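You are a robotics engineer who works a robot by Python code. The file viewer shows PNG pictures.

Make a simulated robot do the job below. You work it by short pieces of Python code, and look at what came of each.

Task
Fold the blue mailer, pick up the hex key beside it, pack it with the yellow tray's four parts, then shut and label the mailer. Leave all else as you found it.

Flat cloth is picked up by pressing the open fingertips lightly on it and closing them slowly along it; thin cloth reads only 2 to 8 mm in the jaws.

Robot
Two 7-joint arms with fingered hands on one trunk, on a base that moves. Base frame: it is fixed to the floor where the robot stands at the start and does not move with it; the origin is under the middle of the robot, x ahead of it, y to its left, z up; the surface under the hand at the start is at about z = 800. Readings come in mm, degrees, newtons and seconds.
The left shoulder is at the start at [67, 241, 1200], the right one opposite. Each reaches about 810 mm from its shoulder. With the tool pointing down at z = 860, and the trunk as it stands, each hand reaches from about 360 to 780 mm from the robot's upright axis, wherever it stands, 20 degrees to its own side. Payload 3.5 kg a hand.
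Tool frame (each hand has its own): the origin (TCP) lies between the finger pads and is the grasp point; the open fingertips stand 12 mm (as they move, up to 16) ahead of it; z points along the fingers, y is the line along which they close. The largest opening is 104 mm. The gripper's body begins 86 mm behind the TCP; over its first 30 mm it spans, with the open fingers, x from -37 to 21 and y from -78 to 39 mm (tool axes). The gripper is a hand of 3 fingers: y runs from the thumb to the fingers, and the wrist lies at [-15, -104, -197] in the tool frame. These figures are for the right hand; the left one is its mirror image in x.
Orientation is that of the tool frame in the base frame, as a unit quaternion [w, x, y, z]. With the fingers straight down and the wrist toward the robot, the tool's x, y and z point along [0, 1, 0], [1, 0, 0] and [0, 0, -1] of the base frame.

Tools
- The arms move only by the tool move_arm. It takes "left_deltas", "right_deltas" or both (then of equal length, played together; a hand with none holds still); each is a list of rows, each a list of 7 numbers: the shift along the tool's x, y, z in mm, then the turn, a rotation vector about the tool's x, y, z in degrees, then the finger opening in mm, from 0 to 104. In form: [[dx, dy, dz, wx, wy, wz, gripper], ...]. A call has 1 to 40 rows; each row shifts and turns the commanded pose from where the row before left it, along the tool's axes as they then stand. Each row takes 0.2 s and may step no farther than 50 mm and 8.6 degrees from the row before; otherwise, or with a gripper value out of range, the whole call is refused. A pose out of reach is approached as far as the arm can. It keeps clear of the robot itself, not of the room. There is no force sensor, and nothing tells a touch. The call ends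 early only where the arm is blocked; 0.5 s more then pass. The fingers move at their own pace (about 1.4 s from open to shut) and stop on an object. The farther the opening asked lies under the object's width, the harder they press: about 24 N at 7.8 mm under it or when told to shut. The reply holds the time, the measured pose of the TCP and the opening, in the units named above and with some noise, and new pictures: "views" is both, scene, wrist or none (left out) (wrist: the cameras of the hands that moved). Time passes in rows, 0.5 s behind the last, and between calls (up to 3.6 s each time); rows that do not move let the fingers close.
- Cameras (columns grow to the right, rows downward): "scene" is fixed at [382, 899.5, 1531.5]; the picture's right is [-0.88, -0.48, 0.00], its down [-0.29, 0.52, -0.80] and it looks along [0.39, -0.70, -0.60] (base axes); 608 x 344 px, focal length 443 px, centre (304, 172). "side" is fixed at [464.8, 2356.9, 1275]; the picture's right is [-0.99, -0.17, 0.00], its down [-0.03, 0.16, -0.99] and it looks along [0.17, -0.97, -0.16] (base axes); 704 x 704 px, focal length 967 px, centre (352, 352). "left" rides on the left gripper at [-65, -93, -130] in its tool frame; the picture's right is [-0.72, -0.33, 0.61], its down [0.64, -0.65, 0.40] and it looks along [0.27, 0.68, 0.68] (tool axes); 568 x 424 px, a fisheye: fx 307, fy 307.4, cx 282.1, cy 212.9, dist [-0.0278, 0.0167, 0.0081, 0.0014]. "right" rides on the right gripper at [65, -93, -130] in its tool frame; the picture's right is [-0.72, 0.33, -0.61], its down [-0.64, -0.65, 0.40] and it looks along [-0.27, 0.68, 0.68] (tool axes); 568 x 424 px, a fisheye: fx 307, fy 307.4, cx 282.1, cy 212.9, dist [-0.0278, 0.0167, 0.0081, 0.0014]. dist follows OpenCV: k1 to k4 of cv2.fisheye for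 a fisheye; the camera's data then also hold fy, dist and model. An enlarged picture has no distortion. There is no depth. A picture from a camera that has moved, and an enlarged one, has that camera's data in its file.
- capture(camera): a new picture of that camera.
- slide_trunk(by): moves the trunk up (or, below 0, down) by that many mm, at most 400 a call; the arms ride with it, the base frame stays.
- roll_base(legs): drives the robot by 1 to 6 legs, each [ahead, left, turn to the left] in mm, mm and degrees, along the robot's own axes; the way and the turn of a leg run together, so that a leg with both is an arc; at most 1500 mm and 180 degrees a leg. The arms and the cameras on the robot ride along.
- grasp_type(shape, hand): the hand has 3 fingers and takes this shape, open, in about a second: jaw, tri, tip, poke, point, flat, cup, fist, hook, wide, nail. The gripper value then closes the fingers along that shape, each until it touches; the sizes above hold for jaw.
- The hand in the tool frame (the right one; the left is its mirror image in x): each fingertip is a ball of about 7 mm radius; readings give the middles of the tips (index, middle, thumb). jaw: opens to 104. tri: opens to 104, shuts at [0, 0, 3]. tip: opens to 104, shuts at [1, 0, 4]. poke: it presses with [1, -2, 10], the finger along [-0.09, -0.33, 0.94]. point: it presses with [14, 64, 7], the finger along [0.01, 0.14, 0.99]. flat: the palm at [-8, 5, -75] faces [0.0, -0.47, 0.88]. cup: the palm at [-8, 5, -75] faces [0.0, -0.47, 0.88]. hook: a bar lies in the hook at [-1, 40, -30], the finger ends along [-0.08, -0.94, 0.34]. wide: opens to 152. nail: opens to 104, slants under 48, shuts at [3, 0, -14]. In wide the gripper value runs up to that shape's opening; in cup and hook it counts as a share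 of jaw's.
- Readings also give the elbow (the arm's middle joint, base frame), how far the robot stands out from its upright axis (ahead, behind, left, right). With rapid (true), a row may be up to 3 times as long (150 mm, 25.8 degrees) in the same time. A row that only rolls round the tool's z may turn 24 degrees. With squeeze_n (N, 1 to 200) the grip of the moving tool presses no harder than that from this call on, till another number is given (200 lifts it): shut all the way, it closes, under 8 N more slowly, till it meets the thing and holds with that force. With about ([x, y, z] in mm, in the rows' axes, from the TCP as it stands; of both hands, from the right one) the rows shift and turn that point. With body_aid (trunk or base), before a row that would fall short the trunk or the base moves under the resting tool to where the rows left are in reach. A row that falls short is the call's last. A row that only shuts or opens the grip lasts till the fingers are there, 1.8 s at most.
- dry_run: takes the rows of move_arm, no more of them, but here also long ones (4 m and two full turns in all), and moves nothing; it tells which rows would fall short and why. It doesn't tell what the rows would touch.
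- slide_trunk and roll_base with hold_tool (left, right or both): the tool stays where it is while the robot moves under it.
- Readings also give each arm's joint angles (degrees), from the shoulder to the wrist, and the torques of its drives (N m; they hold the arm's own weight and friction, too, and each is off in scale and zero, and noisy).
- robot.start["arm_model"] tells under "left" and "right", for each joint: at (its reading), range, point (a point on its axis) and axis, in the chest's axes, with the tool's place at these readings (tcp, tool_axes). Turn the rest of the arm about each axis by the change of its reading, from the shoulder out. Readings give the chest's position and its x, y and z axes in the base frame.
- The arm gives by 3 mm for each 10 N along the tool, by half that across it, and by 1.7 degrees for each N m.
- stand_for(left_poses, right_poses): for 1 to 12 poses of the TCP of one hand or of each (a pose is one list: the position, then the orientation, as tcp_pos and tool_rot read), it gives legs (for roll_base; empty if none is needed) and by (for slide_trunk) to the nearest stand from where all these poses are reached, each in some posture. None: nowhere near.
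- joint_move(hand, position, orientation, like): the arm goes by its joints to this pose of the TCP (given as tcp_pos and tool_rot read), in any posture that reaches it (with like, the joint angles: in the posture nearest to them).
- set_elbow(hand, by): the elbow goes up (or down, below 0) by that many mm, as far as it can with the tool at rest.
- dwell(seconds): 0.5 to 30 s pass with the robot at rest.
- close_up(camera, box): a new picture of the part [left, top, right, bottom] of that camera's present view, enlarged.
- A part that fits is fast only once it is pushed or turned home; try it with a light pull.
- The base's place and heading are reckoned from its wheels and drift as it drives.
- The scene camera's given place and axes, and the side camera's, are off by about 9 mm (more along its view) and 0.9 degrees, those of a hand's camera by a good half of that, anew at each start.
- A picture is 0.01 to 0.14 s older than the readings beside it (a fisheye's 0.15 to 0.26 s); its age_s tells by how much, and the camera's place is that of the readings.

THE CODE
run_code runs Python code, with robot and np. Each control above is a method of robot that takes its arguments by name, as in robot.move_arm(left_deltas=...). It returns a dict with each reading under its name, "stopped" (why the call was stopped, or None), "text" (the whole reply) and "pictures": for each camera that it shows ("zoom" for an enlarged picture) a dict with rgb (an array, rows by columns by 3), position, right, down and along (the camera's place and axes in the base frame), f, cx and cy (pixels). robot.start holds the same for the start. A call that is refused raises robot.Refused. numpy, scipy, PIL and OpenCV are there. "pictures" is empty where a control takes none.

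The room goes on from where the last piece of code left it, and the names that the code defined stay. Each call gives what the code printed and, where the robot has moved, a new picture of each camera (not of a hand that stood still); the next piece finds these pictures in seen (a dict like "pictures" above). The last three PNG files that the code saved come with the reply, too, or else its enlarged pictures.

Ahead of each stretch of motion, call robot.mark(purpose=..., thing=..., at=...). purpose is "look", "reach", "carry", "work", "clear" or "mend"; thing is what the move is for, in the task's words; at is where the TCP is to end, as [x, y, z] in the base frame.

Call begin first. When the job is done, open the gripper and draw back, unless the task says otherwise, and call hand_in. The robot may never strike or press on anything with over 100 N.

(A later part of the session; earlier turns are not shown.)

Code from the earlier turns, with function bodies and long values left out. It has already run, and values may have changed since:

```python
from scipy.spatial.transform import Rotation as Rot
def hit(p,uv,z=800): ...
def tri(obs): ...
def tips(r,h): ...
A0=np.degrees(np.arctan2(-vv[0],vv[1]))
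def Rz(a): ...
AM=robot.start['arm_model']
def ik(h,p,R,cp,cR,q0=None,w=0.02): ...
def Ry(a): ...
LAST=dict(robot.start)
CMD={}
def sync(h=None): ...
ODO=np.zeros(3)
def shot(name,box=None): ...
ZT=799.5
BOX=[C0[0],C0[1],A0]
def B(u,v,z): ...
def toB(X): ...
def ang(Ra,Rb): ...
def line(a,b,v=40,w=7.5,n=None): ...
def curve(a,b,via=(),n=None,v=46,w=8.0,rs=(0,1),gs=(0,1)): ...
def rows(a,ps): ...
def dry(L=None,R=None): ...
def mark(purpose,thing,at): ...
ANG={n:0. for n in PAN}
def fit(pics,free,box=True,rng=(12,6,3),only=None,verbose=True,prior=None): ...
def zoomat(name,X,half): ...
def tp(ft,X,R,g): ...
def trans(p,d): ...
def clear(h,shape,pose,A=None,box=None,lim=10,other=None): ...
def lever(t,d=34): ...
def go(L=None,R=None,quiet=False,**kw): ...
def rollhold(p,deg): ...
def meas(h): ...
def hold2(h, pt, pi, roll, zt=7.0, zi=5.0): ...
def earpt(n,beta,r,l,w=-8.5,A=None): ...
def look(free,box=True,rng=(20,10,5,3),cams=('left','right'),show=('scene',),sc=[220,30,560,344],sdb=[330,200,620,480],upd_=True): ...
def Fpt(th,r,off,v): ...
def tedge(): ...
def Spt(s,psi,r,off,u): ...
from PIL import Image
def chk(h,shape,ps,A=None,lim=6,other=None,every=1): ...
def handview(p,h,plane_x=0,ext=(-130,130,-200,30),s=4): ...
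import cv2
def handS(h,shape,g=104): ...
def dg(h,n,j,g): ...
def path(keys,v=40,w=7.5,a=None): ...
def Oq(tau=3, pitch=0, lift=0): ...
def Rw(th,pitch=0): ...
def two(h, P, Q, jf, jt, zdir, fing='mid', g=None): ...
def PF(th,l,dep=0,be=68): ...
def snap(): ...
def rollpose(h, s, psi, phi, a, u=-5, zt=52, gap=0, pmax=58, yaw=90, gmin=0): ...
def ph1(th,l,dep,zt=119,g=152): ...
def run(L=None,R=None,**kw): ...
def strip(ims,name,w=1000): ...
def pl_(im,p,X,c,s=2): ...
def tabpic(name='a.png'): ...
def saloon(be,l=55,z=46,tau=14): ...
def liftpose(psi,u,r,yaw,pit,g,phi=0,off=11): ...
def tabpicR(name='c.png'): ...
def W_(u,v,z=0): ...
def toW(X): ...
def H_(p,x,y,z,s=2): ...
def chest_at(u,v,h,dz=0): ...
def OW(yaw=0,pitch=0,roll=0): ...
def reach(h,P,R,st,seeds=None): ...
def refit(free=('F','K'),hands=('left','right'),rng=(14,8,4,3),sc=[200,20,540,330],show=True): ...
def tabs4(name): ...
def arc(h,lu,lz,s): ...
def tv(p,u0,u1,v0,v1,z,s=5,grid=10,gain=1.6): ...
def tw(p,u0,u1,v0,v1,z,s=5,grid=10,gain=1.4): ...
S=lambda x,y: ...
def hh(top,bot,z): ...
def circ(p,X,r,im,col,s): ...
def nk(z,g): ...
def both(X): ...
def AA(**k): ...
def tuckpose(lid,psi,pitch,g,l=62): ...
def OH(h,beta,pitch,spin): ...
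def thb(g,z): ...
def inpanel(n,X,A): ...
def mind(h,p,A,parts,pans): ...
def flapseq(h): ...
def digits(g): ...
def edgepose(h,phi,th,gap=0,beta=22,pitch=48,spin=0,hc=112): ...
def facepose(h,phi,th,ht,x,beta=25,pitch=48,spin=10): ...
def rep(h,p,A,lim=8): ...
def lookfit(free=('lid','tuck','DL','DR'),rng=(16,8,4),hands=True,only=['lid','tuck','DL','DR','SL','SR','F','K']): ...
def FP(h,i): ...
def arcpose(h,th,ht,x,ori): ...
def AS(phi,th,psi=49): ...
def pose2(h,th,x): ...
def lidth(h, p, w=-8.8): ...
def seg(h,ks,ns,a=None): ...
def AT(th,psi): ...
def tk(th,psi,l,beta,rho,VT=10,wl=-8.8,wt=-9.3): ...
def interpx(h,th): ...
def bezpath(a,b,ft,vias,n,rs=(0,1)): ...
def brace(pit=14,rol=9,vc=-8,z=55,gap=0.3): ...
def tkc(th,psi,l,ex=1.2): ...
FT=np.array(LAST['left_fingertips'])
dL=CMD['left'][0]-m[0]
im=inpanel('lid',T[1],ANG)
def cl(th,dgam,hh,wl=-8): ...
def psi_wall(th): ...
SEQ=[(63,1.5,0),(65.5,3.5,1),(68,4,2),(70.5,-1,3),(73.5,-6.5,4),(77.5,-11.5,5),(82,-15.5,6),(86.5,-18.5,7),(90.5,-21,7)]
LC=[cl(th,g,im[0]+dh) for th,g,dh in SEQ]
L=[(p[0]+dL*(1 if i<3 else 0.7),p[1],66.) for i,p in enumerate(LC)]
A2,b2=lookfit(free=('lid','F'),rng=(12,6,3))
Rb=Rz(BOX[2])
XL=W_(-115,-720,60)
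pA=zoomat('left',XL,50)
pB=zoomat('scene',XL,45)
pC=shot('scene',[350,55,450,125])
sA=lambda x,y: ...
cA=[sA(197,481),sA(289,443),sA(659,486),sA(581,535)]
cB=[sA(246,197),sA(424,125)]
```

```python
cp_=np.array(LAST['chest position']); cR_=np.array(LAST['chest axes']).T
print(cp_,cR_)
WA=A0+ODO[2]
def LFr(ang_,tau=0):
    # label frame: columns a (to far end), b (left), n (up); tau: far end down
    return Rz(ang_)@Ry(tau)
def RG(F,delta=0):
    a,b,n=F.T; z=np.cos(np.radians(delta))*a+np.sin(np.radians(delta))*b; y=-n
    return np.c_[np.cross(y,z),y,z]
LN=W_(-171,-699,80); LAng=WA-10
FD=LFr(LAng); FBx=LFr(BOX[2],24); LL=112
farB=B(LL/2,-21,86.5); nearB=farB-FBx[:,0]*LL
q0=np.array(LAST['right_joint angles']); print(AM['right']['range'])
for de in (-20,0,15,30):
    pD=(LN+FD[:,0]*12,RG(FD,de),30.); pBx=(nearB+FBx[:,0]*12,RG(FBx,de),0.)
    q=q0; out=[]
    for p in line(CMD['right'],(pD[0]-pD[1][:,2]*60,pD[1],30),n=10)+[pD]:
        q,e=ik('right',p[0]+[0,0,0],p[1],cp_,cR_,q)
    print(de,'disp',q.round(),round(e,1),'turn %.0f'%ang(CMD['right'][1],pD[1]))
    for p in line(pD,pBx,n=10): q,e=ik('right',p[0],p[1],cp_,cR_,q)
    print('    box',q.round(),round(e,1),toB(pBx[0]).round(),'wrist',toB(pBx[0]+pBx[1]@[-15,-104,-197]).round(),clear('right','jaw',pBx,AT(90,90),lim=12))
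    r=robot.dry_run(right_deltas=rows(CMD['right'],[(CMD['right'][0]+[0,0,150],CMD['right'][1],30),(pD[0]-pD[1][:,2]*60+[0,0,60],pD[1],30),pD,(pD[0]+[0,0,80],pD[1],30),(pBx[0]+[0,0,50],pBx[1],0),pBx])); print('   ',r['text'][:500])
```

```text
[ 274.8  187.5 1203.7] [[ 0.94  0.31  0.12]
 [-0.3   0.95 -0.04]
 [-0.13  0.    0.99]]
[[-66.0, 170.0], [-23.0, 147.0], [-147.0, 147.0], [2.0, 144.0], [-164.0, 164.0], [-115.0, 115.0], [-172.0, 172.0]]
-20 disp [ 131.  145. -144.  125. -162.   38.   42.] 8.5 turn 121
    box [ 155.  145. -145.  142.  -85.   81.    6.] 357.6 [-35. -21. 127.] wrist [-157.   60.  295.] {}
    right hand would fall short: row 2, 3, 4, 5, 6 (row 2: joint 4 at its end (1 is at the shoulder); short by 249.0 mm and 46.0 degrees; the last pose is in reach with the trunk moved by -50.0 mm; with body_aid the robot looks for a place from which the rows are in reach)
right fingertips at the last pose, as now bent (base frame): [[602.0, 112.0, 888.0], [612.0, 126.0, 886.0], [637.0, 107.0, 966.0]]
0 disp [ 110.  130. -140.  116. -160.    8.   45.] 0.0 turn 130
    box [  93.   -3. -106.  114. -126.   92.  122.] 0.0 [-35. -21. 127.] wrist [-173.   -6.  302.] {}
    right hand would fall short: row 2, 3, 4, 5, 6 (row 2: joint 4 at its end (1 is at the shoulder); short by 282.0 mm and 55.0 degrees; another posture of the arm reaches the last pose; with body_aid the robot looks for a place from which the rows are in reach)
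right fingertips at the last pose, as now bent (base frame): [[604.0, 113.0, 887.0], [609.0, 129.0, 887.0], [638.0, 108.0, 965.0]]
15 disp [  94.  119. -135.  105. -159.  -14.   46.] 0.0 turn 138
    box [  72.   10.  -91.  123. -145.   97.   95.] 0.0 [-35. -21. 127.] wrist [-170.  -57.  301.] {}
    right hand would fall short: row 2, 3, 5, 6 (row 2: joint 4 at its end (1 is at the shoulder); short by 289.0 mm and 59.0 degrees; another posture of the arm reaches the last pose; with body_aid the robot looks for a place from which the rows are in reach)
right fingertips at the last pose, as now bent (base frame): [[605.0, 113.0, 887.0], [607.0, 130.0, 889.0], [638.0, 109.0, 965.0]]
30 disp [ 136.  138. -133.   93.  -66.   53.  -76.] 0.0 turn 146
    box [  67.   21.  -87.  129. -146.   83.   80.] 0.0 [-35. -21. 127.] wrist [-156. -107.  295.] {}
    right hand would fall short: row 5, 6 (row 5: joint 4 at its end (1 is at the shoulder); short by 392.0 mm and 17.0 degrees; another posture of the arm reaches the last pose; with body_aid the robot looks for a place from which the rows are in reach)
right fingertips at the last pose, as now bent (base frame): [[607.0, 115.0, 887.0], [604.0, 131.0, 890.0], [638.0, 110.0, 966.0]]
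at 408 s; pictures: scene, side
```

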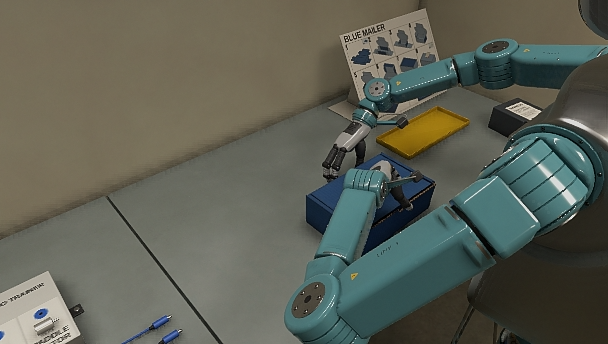

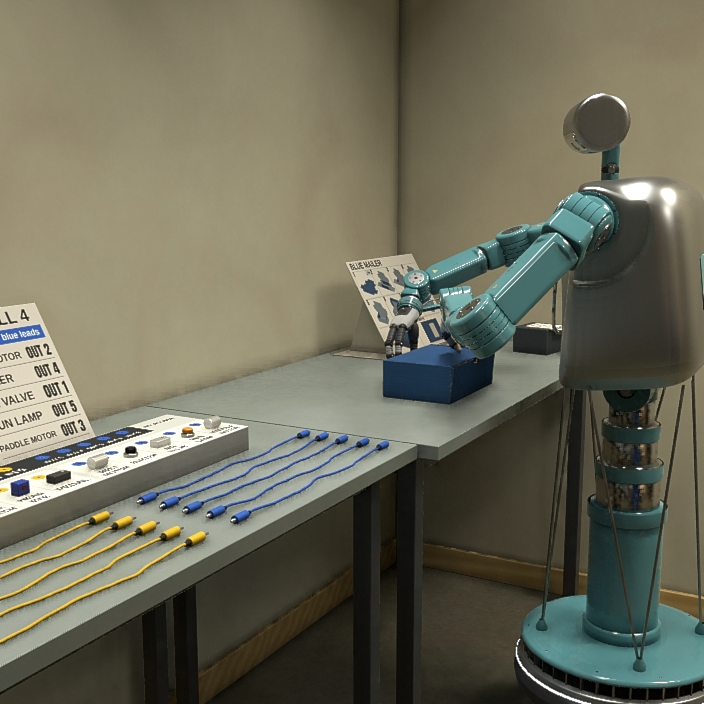

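```python
rng_=np.random.default_rng(0); lo,hi=np.array(AM['right']['range']).T
Rr=Rz(-17.9)
def elbow(h,q,cp,cR):
    m=AM[h]; R=np.eye(3); t=np.zeros(3)
    for i in range(3):
        ax=np.array(m['axis'][i]); pt=np.array(m['point'][i]); Ri=Rot.from_rotvec(ax*np.radians(q[i]-m['at'][i])).as_matrix()
        t=t+R@(pt-Ri@pt); R=R@Ri
    return cp+cR@(R@np.array(m['point'][3])+t)
print(elbow('right',q0,cp_,cR_),LAST['right_elbow'])
def toRb(X,off=(0,0)): return (np.asarray(X)-[229.3,199.9,0])@Rr-[off[0],off[1],0]
def sols(p,cp,n=40):
    S=[]
    for i in range(n):
        q,e=ik('right',p[0],p[1],cp,cR_,lo+(hi-lo)*rng_.uniform(.1,.9,7),w=0.002)
        if e<0.5: S.append(q)
    return S
for off in [(0,0),(-150,0),(-150,-150)]:
    cp=cp_+Rr@np.array([*off,0.])
    for nm,p in (('disp',(LN+FD[:,0]*12,RG(FD,0))),('box',(nearB+FBx[:,0]*12,RG(FBx,0)))):
        S=sols(p,cp,30); S.sort(key=lambda q: elbow('right',q,cp,cR_)[2])
        print(off,nm,'wrist',toRb(p[0]+p[1]@[-15,-104,-197],off).round())
        for q in S[::max(1,len(S)//7)]: print('    ',q.round(),toRb(elbow('right',q,cp,cR_),off).round())
```

```text
[ 491.42 -156.91 1122.93] [490.3, -156.1, 1124.2]
(0, 0) disp wrist [ 126. -517.  983.]
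     [  7.  -2.  78. 116.  48. -88. 121.] [  71. -256.  899.]
     [ -11.    4.   65.  116. -123.   72.  -46.] [ -17. -286.  914.]
     [  45.   -0.  107.  116. -162.  111.  -93.] [ 244. -264.  956.]
     [  75.   16.  128.  116.  162.  111. -132.] [ 324. -342. 1078.]
     [ -63.   44.   40.  116. -129.   13.   10.] [-117. -461. 1110.]
     [ 100.  123. -139.  116.  -40.  -11.  -68.] [ -79. -502. 1174.]
     [ 111.   46.  140.  116.  130.   85. -170.] [ 262. -469. 1224.]
     [ 31. 106. -96. 116. -66. -39. -20.] [  42. -536. 1250.]
(0, 0) box wrist [ 260.   56. 1102.]
     [ 16. -19. -53. 114. 149. 113.  38.] [ 124. -117.  929.]
     [  16.  -19.  -53.  114.  -31. -113. -142.] [ 124. -117.  929.]
     [ 13. -21. -52. 114. 146. 111.  35.] [ 113. -109.  931.]
     [  65.    0.  -86.  114. -149.  113.   99.] [ 322. -210. 1040.]
     [  72.    0.  -91.  114. -142.  109.  106.] [ 339. -211. 1071.]
     [  74.    0.  -93.  114. -141.  107.  107.] [ 343. -210. 1079.]
     [  85.   -1. -101.  114. -131.   99.  116.] [ 360. -204. 1132.]
     [  97.   -5. -110.  114. -123.   88.  125.] [ 366. -187. 1192.]
(-150, 0) disp wrist [ 276. -517.  983.]
     [ 14.   7.  53. 102.  35. -72. 137.] [ 116. -300.  908.]
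     [ 17.   5.  57. 102.  33. -74. 133.] [ 134. -288.  910.]
     [  84.    4.  122.  102.  162.   85. -120.] [ 355. -284. 1118.]
     [  80.   91. -118.  102.  -24.  -20.  -61.] [  80. -541. 1183.]
     [ 58.  91. -97. 102. -25. -20. -59.] [  82. -541. 1185.]
     [ 30.  91. -69. 102. -26. -21. -58.] [  84. -541. 1187.]
     [  3.  92. -43. 102. -28. -21. -55.] [  87. -540. 1189.]
     [-27.  95. -16. 102. -33. -23. -46.] [ 101. -539. 1201.]
(-150, 0) box wrist [ 410.   56. 1102.]
     [  57.   -5.  -61.   86.   16. -100. -117.] [ 304. -189. 1018.]
     [  66.   -1.  -72.   86. -152.   96.   73.] [ 329. -207. 1052.]
     [  67.   -0.  -73.   86.   29.  -96. -106.] [ 331. -208. 1055.]
     [  68.   -0.  -74.   86.   30.  -95. -105.] [ 334. -210. 1060.]
     [  69.    0.  -76.   86. -148.   95.   76.] [ 337. -212. 1065.]
     [  73.    1.  -80.   86. -144.   92.   80.] [ 344. -215. 1081.]
     [ 74.   1. -82.  86.  37. -92. -99.] [ 346. -216. 1086.]
     [ 79.   2. -87.  86.  42. -88. -95.] [ 354. -218. 1105.]
     [ 83.   2. -92.  86.  47. -85. -92.] [ 360. -218. 1126.]
     [  87.    1.  -96.   86. -130.   82.   91.] [ 364. -217. 1142.]
     [  92.    1. -103.   86. -124.   78.   94.] [ 367. -213. 1166.]
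     [ 100.   -2. -112.   86.   63.  -70.  -81.] [ 368. -201. 1204.]
     [ 102.   -3. -114.   86.   65.  -68.  -80.] [ 367. -197. 1213.]
(-150, -150) disp wrist [ 276. -367.  983.]
     [  -3.   -1.   28.  123. -161.   62.  -17.] [  38. -246.  900.]
     [  -5.    3.   26.  123. -161.   61.  -12.] [  29. -265.  902.]
     [  -8.    9.   21.  123. -162.   58.   -4.] [  16. -298.  908.]
     [  -9.   12.   20.  123. -162.   57.   -0.] [  11. -312.  913.]
     [ -13.   63.  -12.  123.   -0.  -48. -110.] [  44. -505. 1058.]
     [ 14.  78. -49. 123.  -8. -49. -85.] [  95. -530. 1122.]
     [ 90. -21. 133. 123.  -4. -82.  56.] [ 351. -150. 1144.]
     [  67.   81. -107.  123.  -12.  -51.  -72.] [ 128. -532. 1155.]
(-150, -150) box wrist [ 410.  206. 1102.]
at 408 s; pictures: none, as the robot has not moved
```

```python
def Rbp(a,l,z): return np.array([229.3,199.9,0])+Rr@np.array([a,l,z],float)
WRP=np.array([-15,-104,-197.])
def legs(de,bulge=430):
    pD=(LN+FD[:,0]*12,RG(FD,de),30.); pBx=(nearB+FBx[:,0]*12,RG(FBx,de),0.)
    pre=(pD[0]-FD[:,0]*55+[0,0,15],pD[1],30.)
    l1=bezpath(CMD['right'],pre,WRP,[Rbp(600,-120,1200),Rbp(bulge,-480,1130)],14,rs=(0.1,0.9))
    up=(pD[0]+[0,0,50],pD[1],0.); hov=(pBx[0]+[0,0,30],pBx[1],0.)
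    l2=bezpath(up,hov,WRP,[Rbp(bulge-60,-480,1100),Rbp(bulge,-180,1140)],12)
    return l1+[pD,up]+l2+[pBx]
for de in (0,20,35,50):
    ps=legs(de); q=q0; print('delta',de)
    for i,p in enumerate(ps):
        q,e=ik('right',p[0],p[1],cp_,cR_,q)
        if i%4==2 or i==len(ps)-1: print('   ',i,toRb(p[0]).round(),q.round(),round(e,1),toRb(elbow('right',q,cp_,cR_)).round())
    r=robot.dry_run(right_deltas=rows(CMD['right'],ps)); print('   ',r['text'].split('\n')[0][:400])
```

```text
delta 0
    2 [540. -33. 901.] [  97.   19. -112.   67.  -43.   49.  109.] 0.0 [ 361. -312. 1188.]
    6 [ 523. -297.  910.] [ 119.   49. -134.  102.  -83.   44.   99.] 0.0 [ 272. -453. 1260.]
    10 [ 411. -512.  916.] [ 119.  111. -135.  125. -140.   42.   59.] 0.0 [  -7. -528. 1150.]
    14 [ 318. -565.  879.] [ 111.  131. -140.  116. -155.    9.   40.] 0.0 [-106. -479. 1136.]
    18 [ 442. -496.  950.] [ 109.  106. -127.  125. -148.   36.   56.] 0.0 [  10. -534. 1171.]
    22 [ 521. -269.  971.] [ 107.   58. -120.  129. -142.   67.   92.] 0.0 [ 250. -479. 1219.]
    26 [433.  -9. 963.] [ 100.    7. -106.  120. -124.   90.  118.] 0.0 [ 370. -248. 1205.]
    28 [397.  40. 927.] [  95.   -4. -108.  114. -125.   91.  123.] 0.0 [ 366. -192. 1178.]
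    every row is in reach
delta 20
    2 [543. -28. 903.] [  96.   19. -110.   67.  -43.   48.  105.] 0.0 [ 360. -313. 1185.]
    6 [ 534. -279.  916.] [ 114.   53. -128.  102.  -81.   43.   85.] 0.0 [ 264. -465. 1243.]
    10 [ 419. -492.  919.] [ 112.  111. -128.  119. -109.   29.   20.] 0.0 [ -12. -528. 1163.]
    14 [ 318. -565.  879.] [ 123.  136. -135.  101.  -62.   33.  -70.] 0.0 [-105. -463. 1094.]
    18 [ 442. -461.  950.] [ 113.  109. -128.  120. -107.   26.    4.] 0.0 [  -4. -531. 1164.]
    22 [ 520. -219.  972.] [ 109.   61. -122.  129. -139.   48.   76.] 0.0 [ 235. -490. 1220.]
    26 [433.   4. 963.] [ 101.   18. -109.  128. -132.   72.  106.] 0.0 [ 362. -306. 1211.]
    28 [397.  40. 927.] [  96.    9. -111.  126. -136.   75.  112.] 0.0 [ 369. -259. 1182.]
    every row is in reach
delta 35
    2 [544. -24. 906.] [  95.   20. -109.   67.  -43.   48.  103.] 0.0 [ 360. -315. 1182.]
    6 [ 539. -262.  922.] [ 110.   55. -121.  101.  -76.   43.   73.] 0.0 [ 258. -472. 1228.]
    10 [ 421. -475.  923.] [ 115.  111. -129.  113.  -80.   33.  -16.] 0.0 [  -8. -529. 1158.]
    14 [ 318. -565.  879.] [ 135.  135. -134.   88.  -61.   57.  -82.] 0.0 [ -76. -468. 1064.]
    18 [ 434. -435.  952.] [ 126.  113. -135.  115.  -79.   37.  -35.] 0.0 [  -8. -525. 1136.]
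    22 [ 509. -184.  974.] [ 110.   63. -123.  128. -131.   35.   59.] 0.0 [ 227. -495. 1221.]
    26 [430.  12. 963.] [ 100.   27. -110.  130. -136.   57.   92.] 0.0 [ 348. -351. 1203.]
    28 [397.  40. 927.] [  93.   20. -111.  129. -143.   61.   97.] 0.0 [ 358. -318. 1170.]
    every row is in reach
delta 50
    2 [546. -19. 909.] [  95.   20. -107.   67.  -43.   48.  100.] 0.0 [ 359. -316. 1178.]
    6 [ 541. -243.  929.] [ 105.   57. -114.  100.  -71.   44.   60.] 0.0 [ 254. -477. 1213.]
    10 [ 418. -457.  927.] [ 111.  106. -126.  106.  -57.   40.  -44.] 0.0 [  10. -534. 1170.]
    14 [ 318. -565.  879.] [ 136.  121. -142.   73.  -46.   67. -101.] 0.0 [ -30. -505. 1095.]
    18 [ 420. -413.  955.] [ 122.  108. -132.  109.  -58.   44.  -60.] 0.0 [   8. -531. 1152.]
    22 [ 489. -152.  979.] [ 111.   63. -125.  125. -109.   24.   29.] 0.0 [ 223. -497. 1222.]
    26 [425.  20. 965.] [  96.   35. -108.  129. -131.   42.   70.] 0.0 [ 329. -389. 1186.]
    28 [397.  40. 927.] [  89.   31. -108.  128. -139.   44.   75.] 0.0 [ 335. -370. 1151.]
    every row is in reach
at 408 s; pictures: scene, side
```

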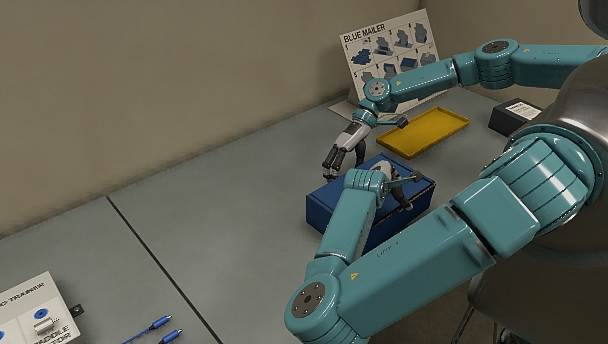

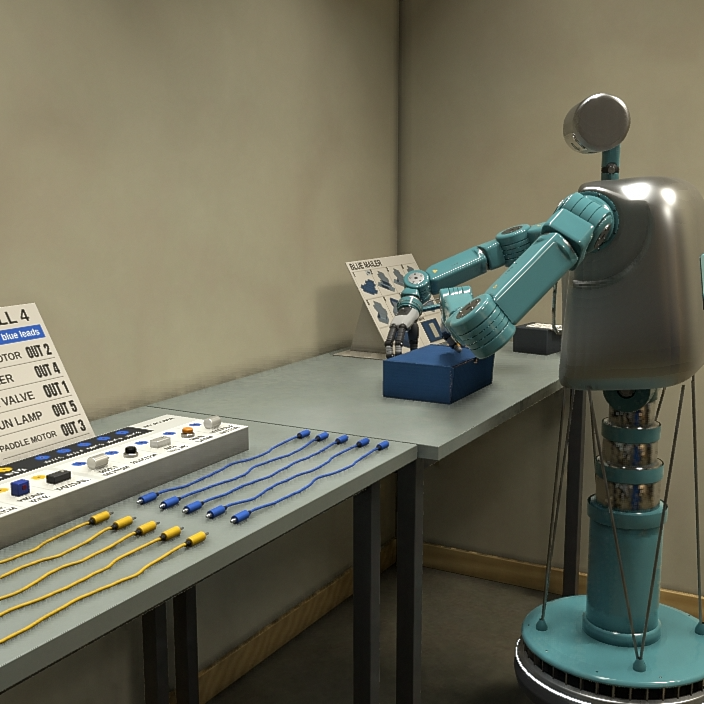

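```python
DE=18
def disp_clear(p,h='right'):
    out={}
    for k,S in handS(h,'jaw',p[2]).items():
        X=(S[:,:3]@p[1].T+p[0]-LN)@FD
        for nm,(l_,h_) in {'body':([38,-60,-85],[145,60,0]),'bar':([28,-55,-6],[40,55,0]),'label':([0,-38,-0.5],[112,38,0.5])}.items():
            d=(np.linalg.norm(np.maximum(0,np.maximum(np.array(l_)-X,X-np.array(h_))),axis=1)-S[:,3]).min()
            if d<25: out[k+':'+nm]=round(float(d),1)
    return out
RD_=RG(FD,DE)
V1=(LN-FD[:,0]*62+[0,0,48],RD_,34.)
a=CMD['right']; a1=(a[0]+Rb@np.array([14,-8,28.]),a[1],68.)
cpts=[a1[0]+Rb@np.array([10,-30,110.]),Rbp(560,-330,1090),Rbp(300,-520,1010)]
a=(a[0],a[1],70.)
RV=curve(a,V1,via=[a[0]+Rb@np.array([35,-10,90.]),Rbp(600,-250,1080),Rbp(370,-500,1030)],v=48,w=8.3,rs=(0.04,0.97),gs=(0.2,0.7))
mL=meas('left'); FT=np.array([[-6.3,39.9,3.9],[11,41,4.4],[-0.4,-41.1,3.6]])
RP=Rz(-28)@Rb@Ry(5)@Rb.T@mL[1]
HV=tp(FT[1],B(52,55,150),RP,66)
c=CMD['left']; prs=(c[0]+[0,0,-4.5],c[1],66.)
LV=line(c,prs,n=2)+[prs]+curve(prs,HV,via=[prs[0]+[0,0,55]],v=30,w=6,rs=(0.15,1))
print(len(RV),len(LV)); q=q0
for i,p in enumerate(RV):
    l=LV[min(i,len(LV)-1)]; q,e=ik('right',p[0],p[1],cp_,cR_,q)
    print(i,toRb(p[0]).round(),q.round(),round(e,1),clear('right','jaw',p,AT(90,90),lim=15,other=('left','jaw',l)),disp_clear(p))
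chk('left','jaw',LV,AT(90,90),lim=8)
dry(LV,RV);
```

```text
24 11
0 [531.  50. 866.] [  85.   10. -105.   52.  -34.   47.  108.] 0.0 {'idx:K': 4.0, 'idx:lid': 6.7, 'thb:K': 4.1, 'thb:lid': 8.0} {}
1 [535.  45. 878.] [  88.   10. -107.   55.  -37.   47.  109.] 0.0 {'idx:K': 5.2, 'idx:lid': 6.7, 'thb:K': 11.4, 'thb:lid': 13.6} {}
2 [539.  36. 890.] [  92.   10. -109.   58.  -39.   47.  109.] 0.0 {'idx:K': 8.9, 'idx:lid': 9.6} {}
3 [543.  23. 905.] [  96.   11. -110.   61.  -42.   47.  109.] 0.0 {} {}
4 [546.   5. 920.] [ 100.   13. -112.   66.  -45.   48.  108.] 0.0 {} {}
5 [548. -18. 936.] [ 104.   16. -114.   71.  -48.   48.  108.] 0.0 {} {}
6 [549. -46. 952.] [ 108.   20. -116.   76.  -51.   48.  107.] 0.0 {} {}
7 [547. -79. 967.] [ 112.   25. -118.   83.  -55.   48.  105.] 0.0 {} {}
8 [ 542. -115.  981.] [ 117.   30. -120.   90.  -59.   49.  104.] 0.0 {} {}
9 [ 533. -155.  993.] [ 121.   36. -122.   97.  -64.   49.  102.] 0.0 {} {}
10 [ 522. -197. 1003.] [ 126.   43. -125.  104.  -69.   50.   99.] 0.0 {} {}
11 [ 506. -240. 1011.] [ 130.   51. -128.  111.  -75.   51.   96.] 0.0 {} {}
12 [ 488. -283. 1015.] [ 134.   61. -131.  118.  -82.   54.   91.] 0.0 {} {}
13 [ 466. -324. 1017.] [ 138.   73. -133.  124.  -89.   59.   85.] 0.0 {} {}
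14 [ 442. -364. 1015.] [ 141.   87. -132.  130.  -95.   65.   75.] 0.0 {} {}
15 [ 417. -401. 1011.] [ 140.  101. -128.  133. -100.   71.   62.] 0.0 {} {}
16 [ 390. -434. 1004.] [ 136.  114. -123.  135. -103.   72.   47.] 0.0 {} {}
17 [ 364. -463.  995.] [ 133.  126. -119.  135. -104.   71.   31.] 0.0 {} {}
18 [ 338. -488.  985.] [ 130.  136. -116.  134. -102.   67.   14.] 0.0 {} {}
19 [ 315. -509.  973.] [ 129.  144. -115.  131.  -99.   63.   -3.] 0.0 {} {}
20 [ 293. -525.  961.] [ 117.  145. -115.  127.  -89.   48.  -20.] 0.0 {} {}
21 [ 274. -537.  949.] [ 108.  145. -118.  122.  -75.   36.  -41.] 0.0 {} {}
22 [ 258. -546.  938.] [ 105.  145. -122.  116.  -58.   32.  -66.] 0.0 {} {}
23 [ 245. -552.  927.] [ 104.  145. -124.  113.  -49.   32.  -78.] 0.0 {} {}
left 0 [-66. -23.  96.] {'mid:lid': -3.7, 'idx:lid': 7.4, 'thb:F': 7.0}
left 1 [-66. -23.  93.] {'mid:lid': -5.9, 'idx:lid': 5.2, 'thb:F': 6.3}
left 2 [-66. -23.  93.] {'mid:lid': -5.9, 'idx:lid': 5.2, 'thb:F': 6.3}
left 3 [-65. -22. 103.] {'mid:lid': 3.4}
dry 24 rows: every row is in reach
left fingertips at the last pose, as now bent (base frame): [[712.0, 157.0, 961.0], [724.0, 161.0, 949.0], [699.0, 237.0, 954.0]]
right fingertips at the last pose, as now bent (base frame): [[298.0, -411.0, 888.0], [300.0, -394.0, 888.0], [298.0, -405.0, 973.0]]
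at 408 s; pictures: scene, side
```

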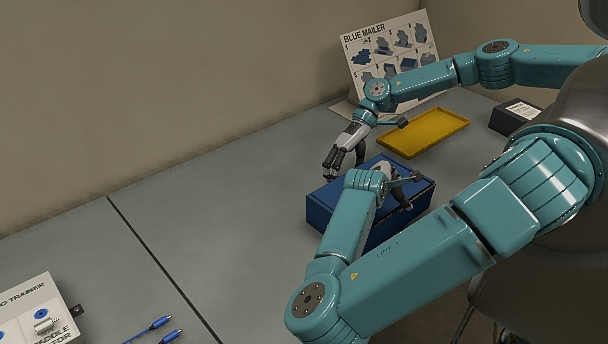

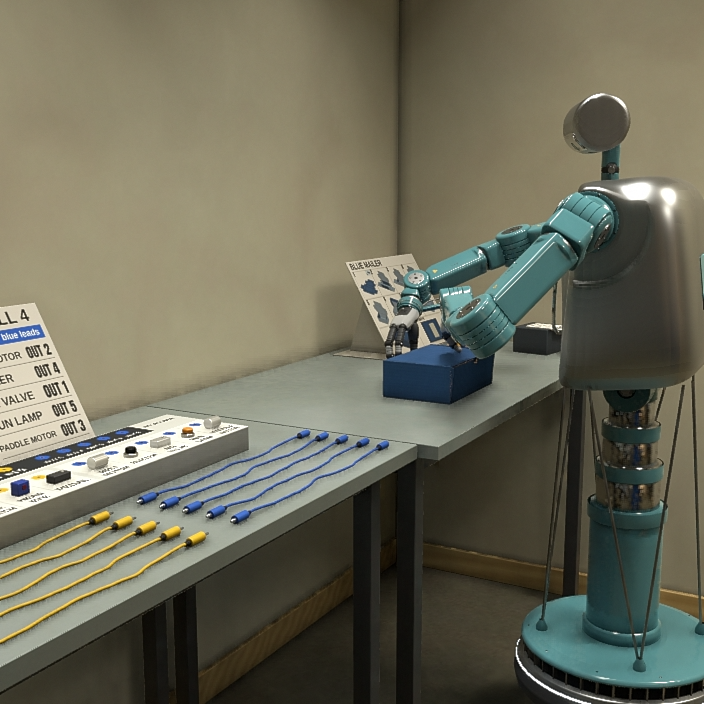

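```python
RV=curve(a,V1,via=[a[0]+Rb@np.array([45,-10,80.]),Rbp(600,-260,1020),Rbp(370,-510,1000)],v=49,w=8.4,rs=(0.03,0.98),gs=(0.2,0.7))
LV=line(c,prs,n=2)+[prs]+[(prs[0]+[0,0,dz],prs[1],66.) for dz in (4,10,18,24)]
for i,p in enumerate(RV):
    cc=clear('right','jaw',p,AT(90,90),lim=15,other=('left','jaw',LV[min(i,len(LV)-1)])); dc=disp_clear(p)
    if cc or dc: print(i,cc,dc)
    assert all(v>3 for v in cc.values()) and all(v>15 for v in dc.values())
mark('reach','label',V1[0])
run(LV,RV)
ANG.update(lid=89,tuck=90)
pf=[shot('scene',[280,120,460,280]),shot('side',[370,310,510,420]),shot('left')]
A2,b2=fit(pf,['lid','F'],rng=(12,6,3))
Image.fromarray(shot('side',[410,330,500,410])['rgb']).save('/tmp/c.png')
pR1=shot('right'); pR1z=zoomat('right',LN+FD[:,0]*45,130)
Image.fromarray(cv2.resize(np.asarray(pR1z['rgb']),None,fx=1.7,fy=1.7,interpolation=cv2.INTER_CUBIC)).save('/tmp/a.png')
```

```text
0 {'idx:K': 4.3, 'idx:lid': 6.9, 'thb:K': 5.8, 'thb:lid': 9.5} {}
1 {'idx:K': 6.5, 'idx:lid': 8.5, 'thb:K': 13.9} {}
2 {'idx:K': 9.2, 'idx:lid': 10.5} {}
3 {'idx:K': 14.3, 'idx:lid': 15.0} {}
dry 24 rows: every row is in reach
left fingertips at the last pose, as now bent (base frame): [[608.0, 88.0, 922.0], [618.0, 97.0, 911.0], [560.0, 152.0, 910.0]]
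right fingertips at the last pose, as now bent (base frame): [[297.0, -411.0, 888.0], [300.0, -394.0, 888.0], [298.0, -405.0, 973.0]]
left tcp [-69.25 -23.27 117.8 ] dev [-3.55 -0.57  0.42] rot 0.4 w 65.5 jaw tipsB [[-38.7, -49.5, 123.0], [-29.0, -38.1, 111.7], [-105.3, -4.5, 111.8]]
   q [37.4, 48.9, -55.4, 127.2, 57.8, -41.7, 42.5] tq [9.93, 3.48, 3.26, 4.17, -0.02, 1.07, 0.12] elb [-247.  394.  226.] ft [[-6.3, 39.9, 3.9], [12.4, 41.4, 3.5], [-0.4, -41.0, 2.4]]
right tcp [-181.65 -617.2   130.8 ] dev [ 0.87 -3.    2.8 ] rot 0.4 w 35.7 wide tipsB [[-176.4, -622.7, 107.2], [-180.5, -605.5, 106.9], [-178.3, -616.3, 154.6]]
   q [109.5, 146.8, -122.9, 111.8, -56.7, 36.8, -71.7] tq [-6.49, -1.14, 5.59, 0.92, 0.38, -0.38, 0.16] elb [-593. -491.  340.] ft [[6.4, 23.6, 4.3], [-11.3, 23.9, 3.1], [-0.4, -23.8, 3.4]]
NOTE: ["left joints allow a turn about the tool's z of: [10.0, -130.0]", "right joints allow a turn about the tool's z of: [170.0, -20.0]"]
fit n 837 med res 1.29 box [659.55 124.43 -18.71] d [-0.23  0.03] -0.31 {'lid': np.float64(89.5), 'F': np.float64(85.0)}
at 414 s; pictures: scene, right, left, side, c.png, a.png
```

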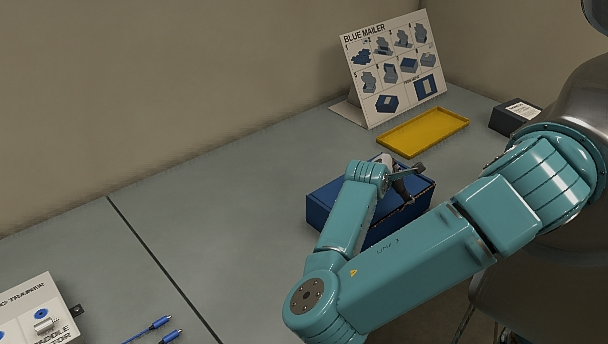

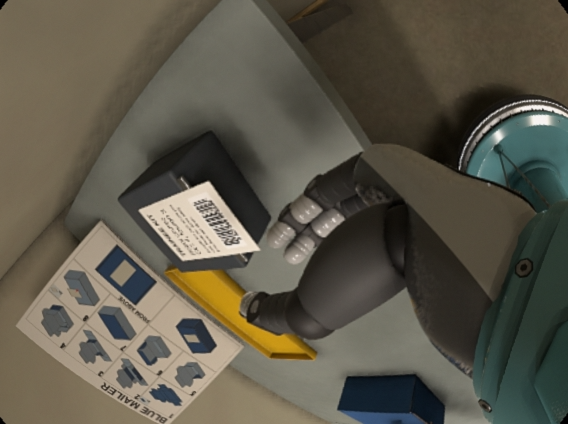

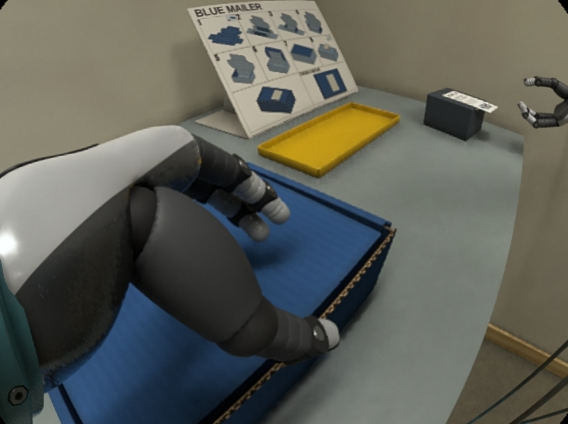

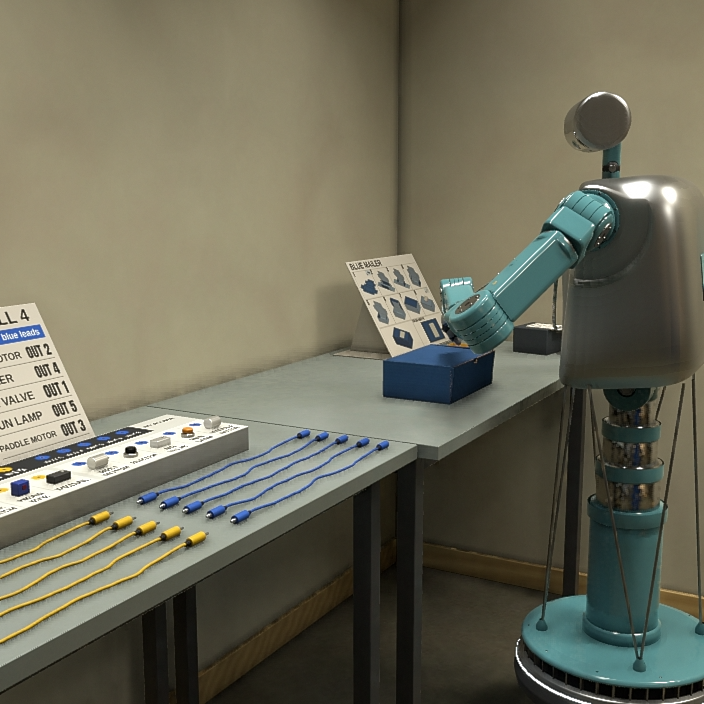

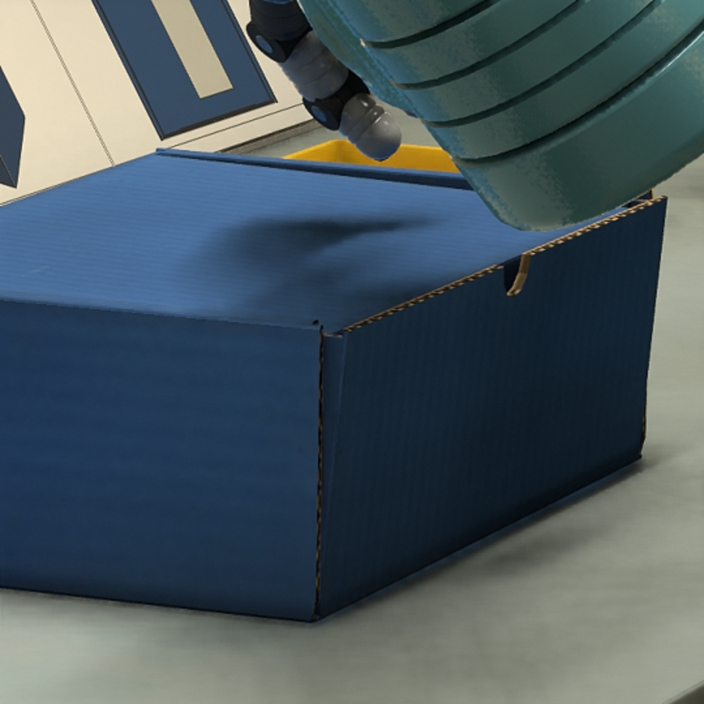

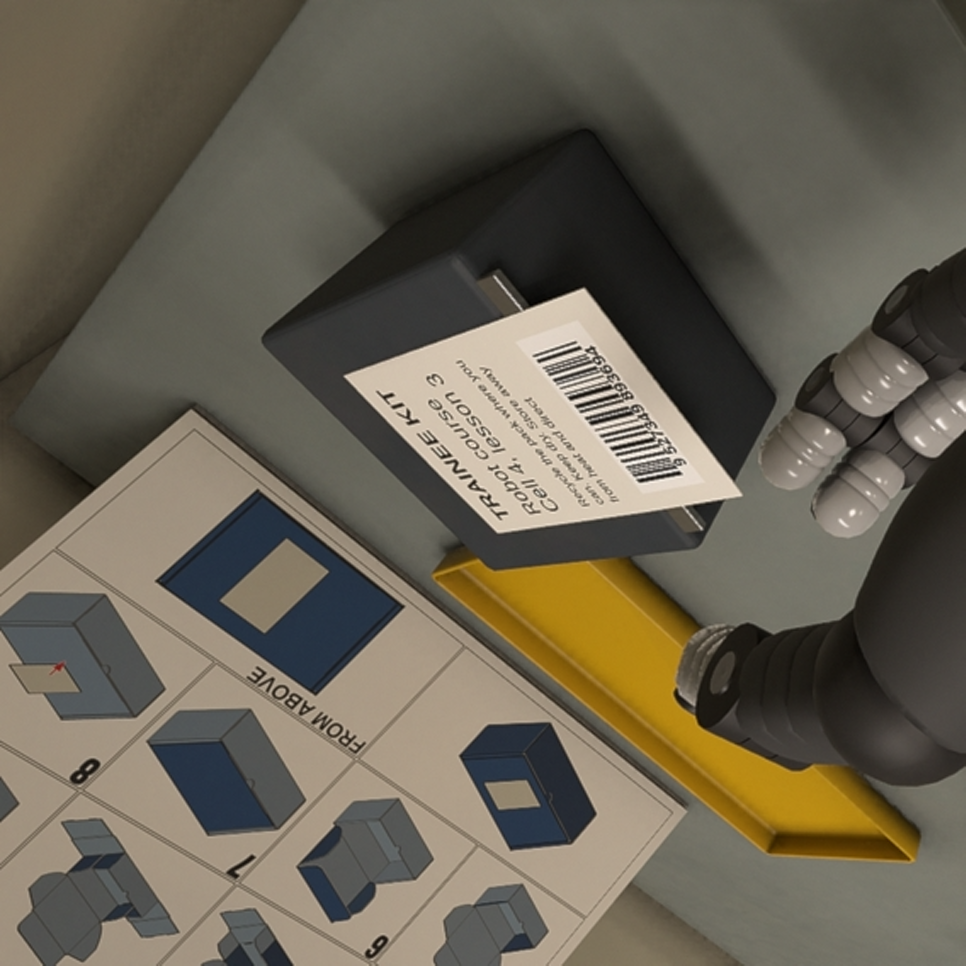

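```python
BOX[:]=[(a_+b_)/2 for a_,b_ in zip(BOX,b2)]; Rb=Rz(BOX[2])
cR1=[sA(497,533),sA(344,377),sA(584,288),sA(741,496)]  # far-left, far-right, near-right, near-left
C=[]
for i in range(4):
    X,e=tri([(pA,cA[i]),(pR1z,cR1[i])]); C.append(X); print(toW(X).round(1),np.round(e,1),((X-LN)@FD).round(1))
print([round(np.linalg.norm(C[i]-C[(i+1)%4]),1) for i in range(4)])
for z in (76,80,84):
    C2=[hit(pR1z,c_,ZT+z) for c_ in cR1]; print(z,[((X-LN)@FD).round(1)[:2].tolist() for X in C2],[round(np.linalg.norm(C2[i]-C2[(i+1)%4]),1) for i in range(4)])
pLz=zoomat('left',LN-FD[:,0]*10+[0,0,15],55); 
im=cv2.resize(np.asarray(pLz['rgb']),None,fx=1.7,fy=1.7,interpolation=cv2.INTER_CUBIC).copy()
for t in tips(LAST,'right'): circ(pLz,t,7,im,(0,255,0),1.7)
for X in C: circ(pLz,X,1.5,im,(255,0,0),1.7)
Image.fromarray(im).save('/tmp/a.png')
pK=shot('right',[90,238,162,310]); Image.fromarray(cv2.resize(np.clip(np.asarray(pK['rgb'])*1.5,0,255).astype(np.uint8),None,fx=1.7,fy=1.7,interpolation=cv2.INTER_CUBIC)).save('/tmp/b.png')
```

```text
[ -53.7 -688.7   76.9] [2. 2.] [113.7  30.5  -3.1]
[ -66.3 -762.6   77. ] [1.9 1.9] [114.1 -44.4  -3. ]
[-178.6 -744.2   76.8] [2.3 2.3] [  0.4 -45.8  -3.2]
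[-165.7 -670.1   76.7] [1.8 1.8] [ 0.2 29.4 -3.3]
[np.float64(74.9), np.float64(113.7), np.float64(75.2), np.float64(113.5)]
76 [[111.2, 29.8], [111.8, -44.7], [-2.1, -46.1], [-1.7, 28.8]] [np.float64(74.5), np.float64(113.9), np.float64(74.9), np.float64(112.9)]
80 [[103.8, 26.2], [104.4, -46.4], [-6.5, -47.7], [-6.1, 25.2]] [np.float64(72.5), np.float64(110.9), np.float64(72.9), np.float64(109.9)]
84 [[96.4, 22.5], [97.0, -48.0], [-10.8, -49.3], [-10.5, 21.6]] [np.float64(70.6), np.float64(107.9), np.float64(70.9), np.float64(106.9)]
at 414 s; pictures: a.png, b.png
```

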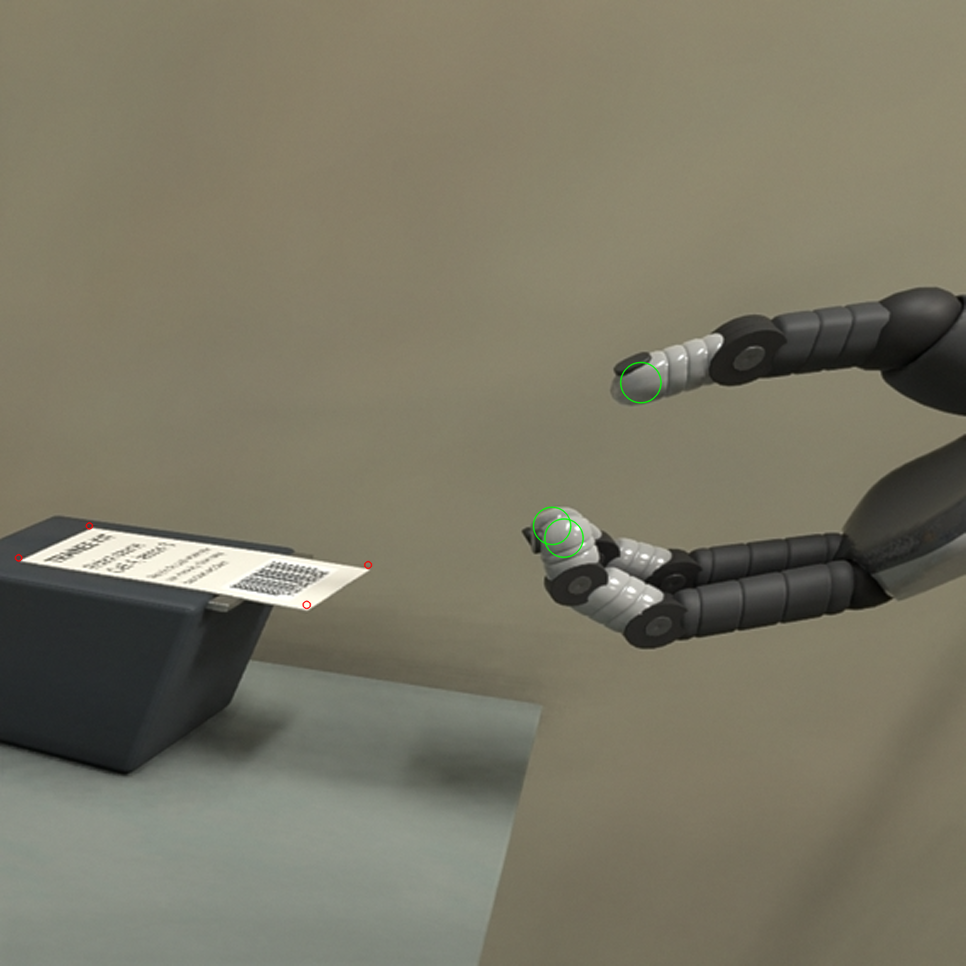

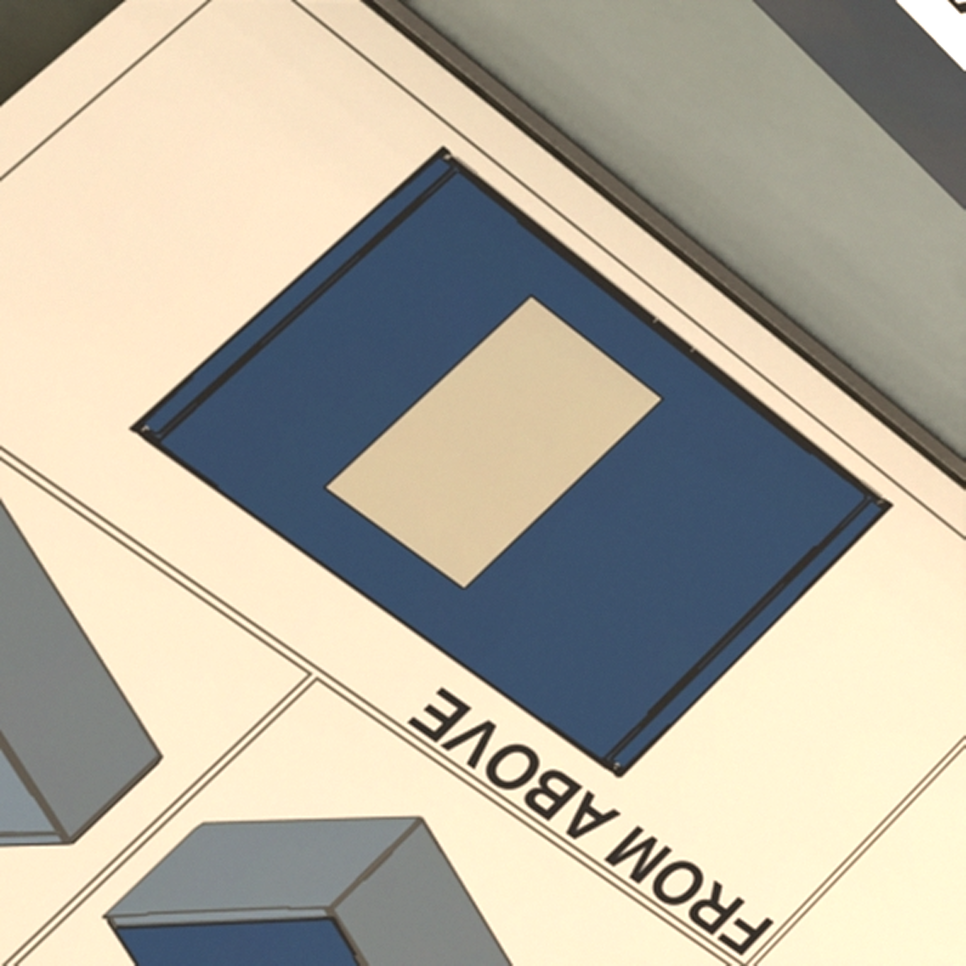

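```python
Hm=cv2.getPerspectiveTransform(np.float32([(444,148),(892,505),(620,776),(130,428)]),np.float32([(-83.3,-131.8),(-83.3,131.8),(83.3,131.8),(83.3,-131.8)]))
lc=cv2.perspectiveTransform(np.float32([[(531,296),(662,399),(464,588),(326,487)]]),Hm)[0]; print(lc.round(1),lc.mean(0))
LN=(C[2]+C[3])/2; LN[2]=ZT+76.2; d=(C[0]+C[1])/2-LN; LAng=np.degrees(np.arctan2(d[1],d[0])); FD=LFr(LAng); RD_=RG(FD,DE); LL=113.6
sync('right')
GP=(LN+FD[:,0]*12.0,RD_,34.)
RA=curve(CMD['right'],GP,via=[LN-FD[:,0]*45+[0,0,-2],LN-FD[:,0]*25],v=22)
for p in RA: print(((p[0]-LN)@FD).round(),disp_clear(p),clear('right','jaw',p,AT(90,90),lim=25))
mark('reach','label',GP[0])
run(None,RA)
pLz=zoomat('left',LN+FD[:,0]*10,30); 
im=cv2.resize(np.asarray(pLz['rgb']),None,fx=1.7,fy=1.7,interpolation=cv2.INTER_CUBIC).copy()
for t in tips(LAST,'right'): circ(pLz,t,7,im,(0,255,0),1.7)
Image.fromarray(im).save('/tmp/a.png'); print([((t-LN)@FD).round(1).tolist() for t in tips(LAST,'right')])
pR2=shot('right'); pR2z=zoomat('right',LN+FD[:,0]*35,130)
im=cv2.resize(np.asarray(pR2z['rgb']),None,fx=1.7,fy=1.7,interpolation=cv2.INTER_CUBIC).copy()
for X in C: circ(pR2z,X,1.,im,(255,0,0),1.7)
for t in tips(LAST,'right'): circ(pR2z,t,7,im,(0,255,0),1.7)
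Image.fromarray(im).save('/tmp/b.png')
```

```text
[[-57.1 -58. ]
 [-57.   17.3]
 [ 57.4  17.5]
 [ 57.  -57.3]] [  0.06 -20.13]
[-55.   4.  36.] {} {}
[-45.   2.  18.] {} {}
[-32.   1.   6.] {} {}
[-17.   0.   1.] {'mid:label': 20.9, 'idx:label': 18.0, 'thb:label': 21.1} {}
[-1.  0.  0.] {'mid:label': 16.5, 'idx:bar': 22.6, 'idx:label': 16.2, 'thb:label': 16.2} {}
[12.  0.  0.] {'mid:body': 18.6, 'mid:bar': 16.8, 'mid:label': 16.5, 'idx:body': 13.7, 'idx:bar': 13.6, 'idx:label': 16.2, 'thb:bar': 20.1, 'thb:label': 16.2} {}
dry 6 rows: every row is in reach
right fingertips at the last pose, as now bent (base frame): [[360.0, -450.0, 852.0], [361.0, -433.0, 852.0], [360.0, -443.0, 900.0]]
right tcp [-107.2  -633.94   76.7 ] dev [1.37 0.34 0.5 ] rot 0.5 w 35.7 wide tipsB [[-101.9, -639.7, 53.1], [-105.9, -622.4, 52.8], [-103.9, -632.9, 100.5]]
   q [117.7, 130.6, -137.6, 100.1, -48.9, 25.5, -77.4] tq [-3.16, -3.03, 5.1, 0.72, 0.34, -0.28, 0.22] elb [-521. -549.  319.] ft [[6.4, 23.6, 4.3], [-11.3, 23.9, 3.1], [-0.4, -23.8, 3.4]]
NOTE: ["right joints allow a turn about the tool's z of: [80.0, -30.0]"]
[[19.4, -4.4, -23.1], [12.9, 12.2, -23.4], [16.4, 2.0, 24.3]]
at 415 s; pictures: scene, right, side, a.png, b.png
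```

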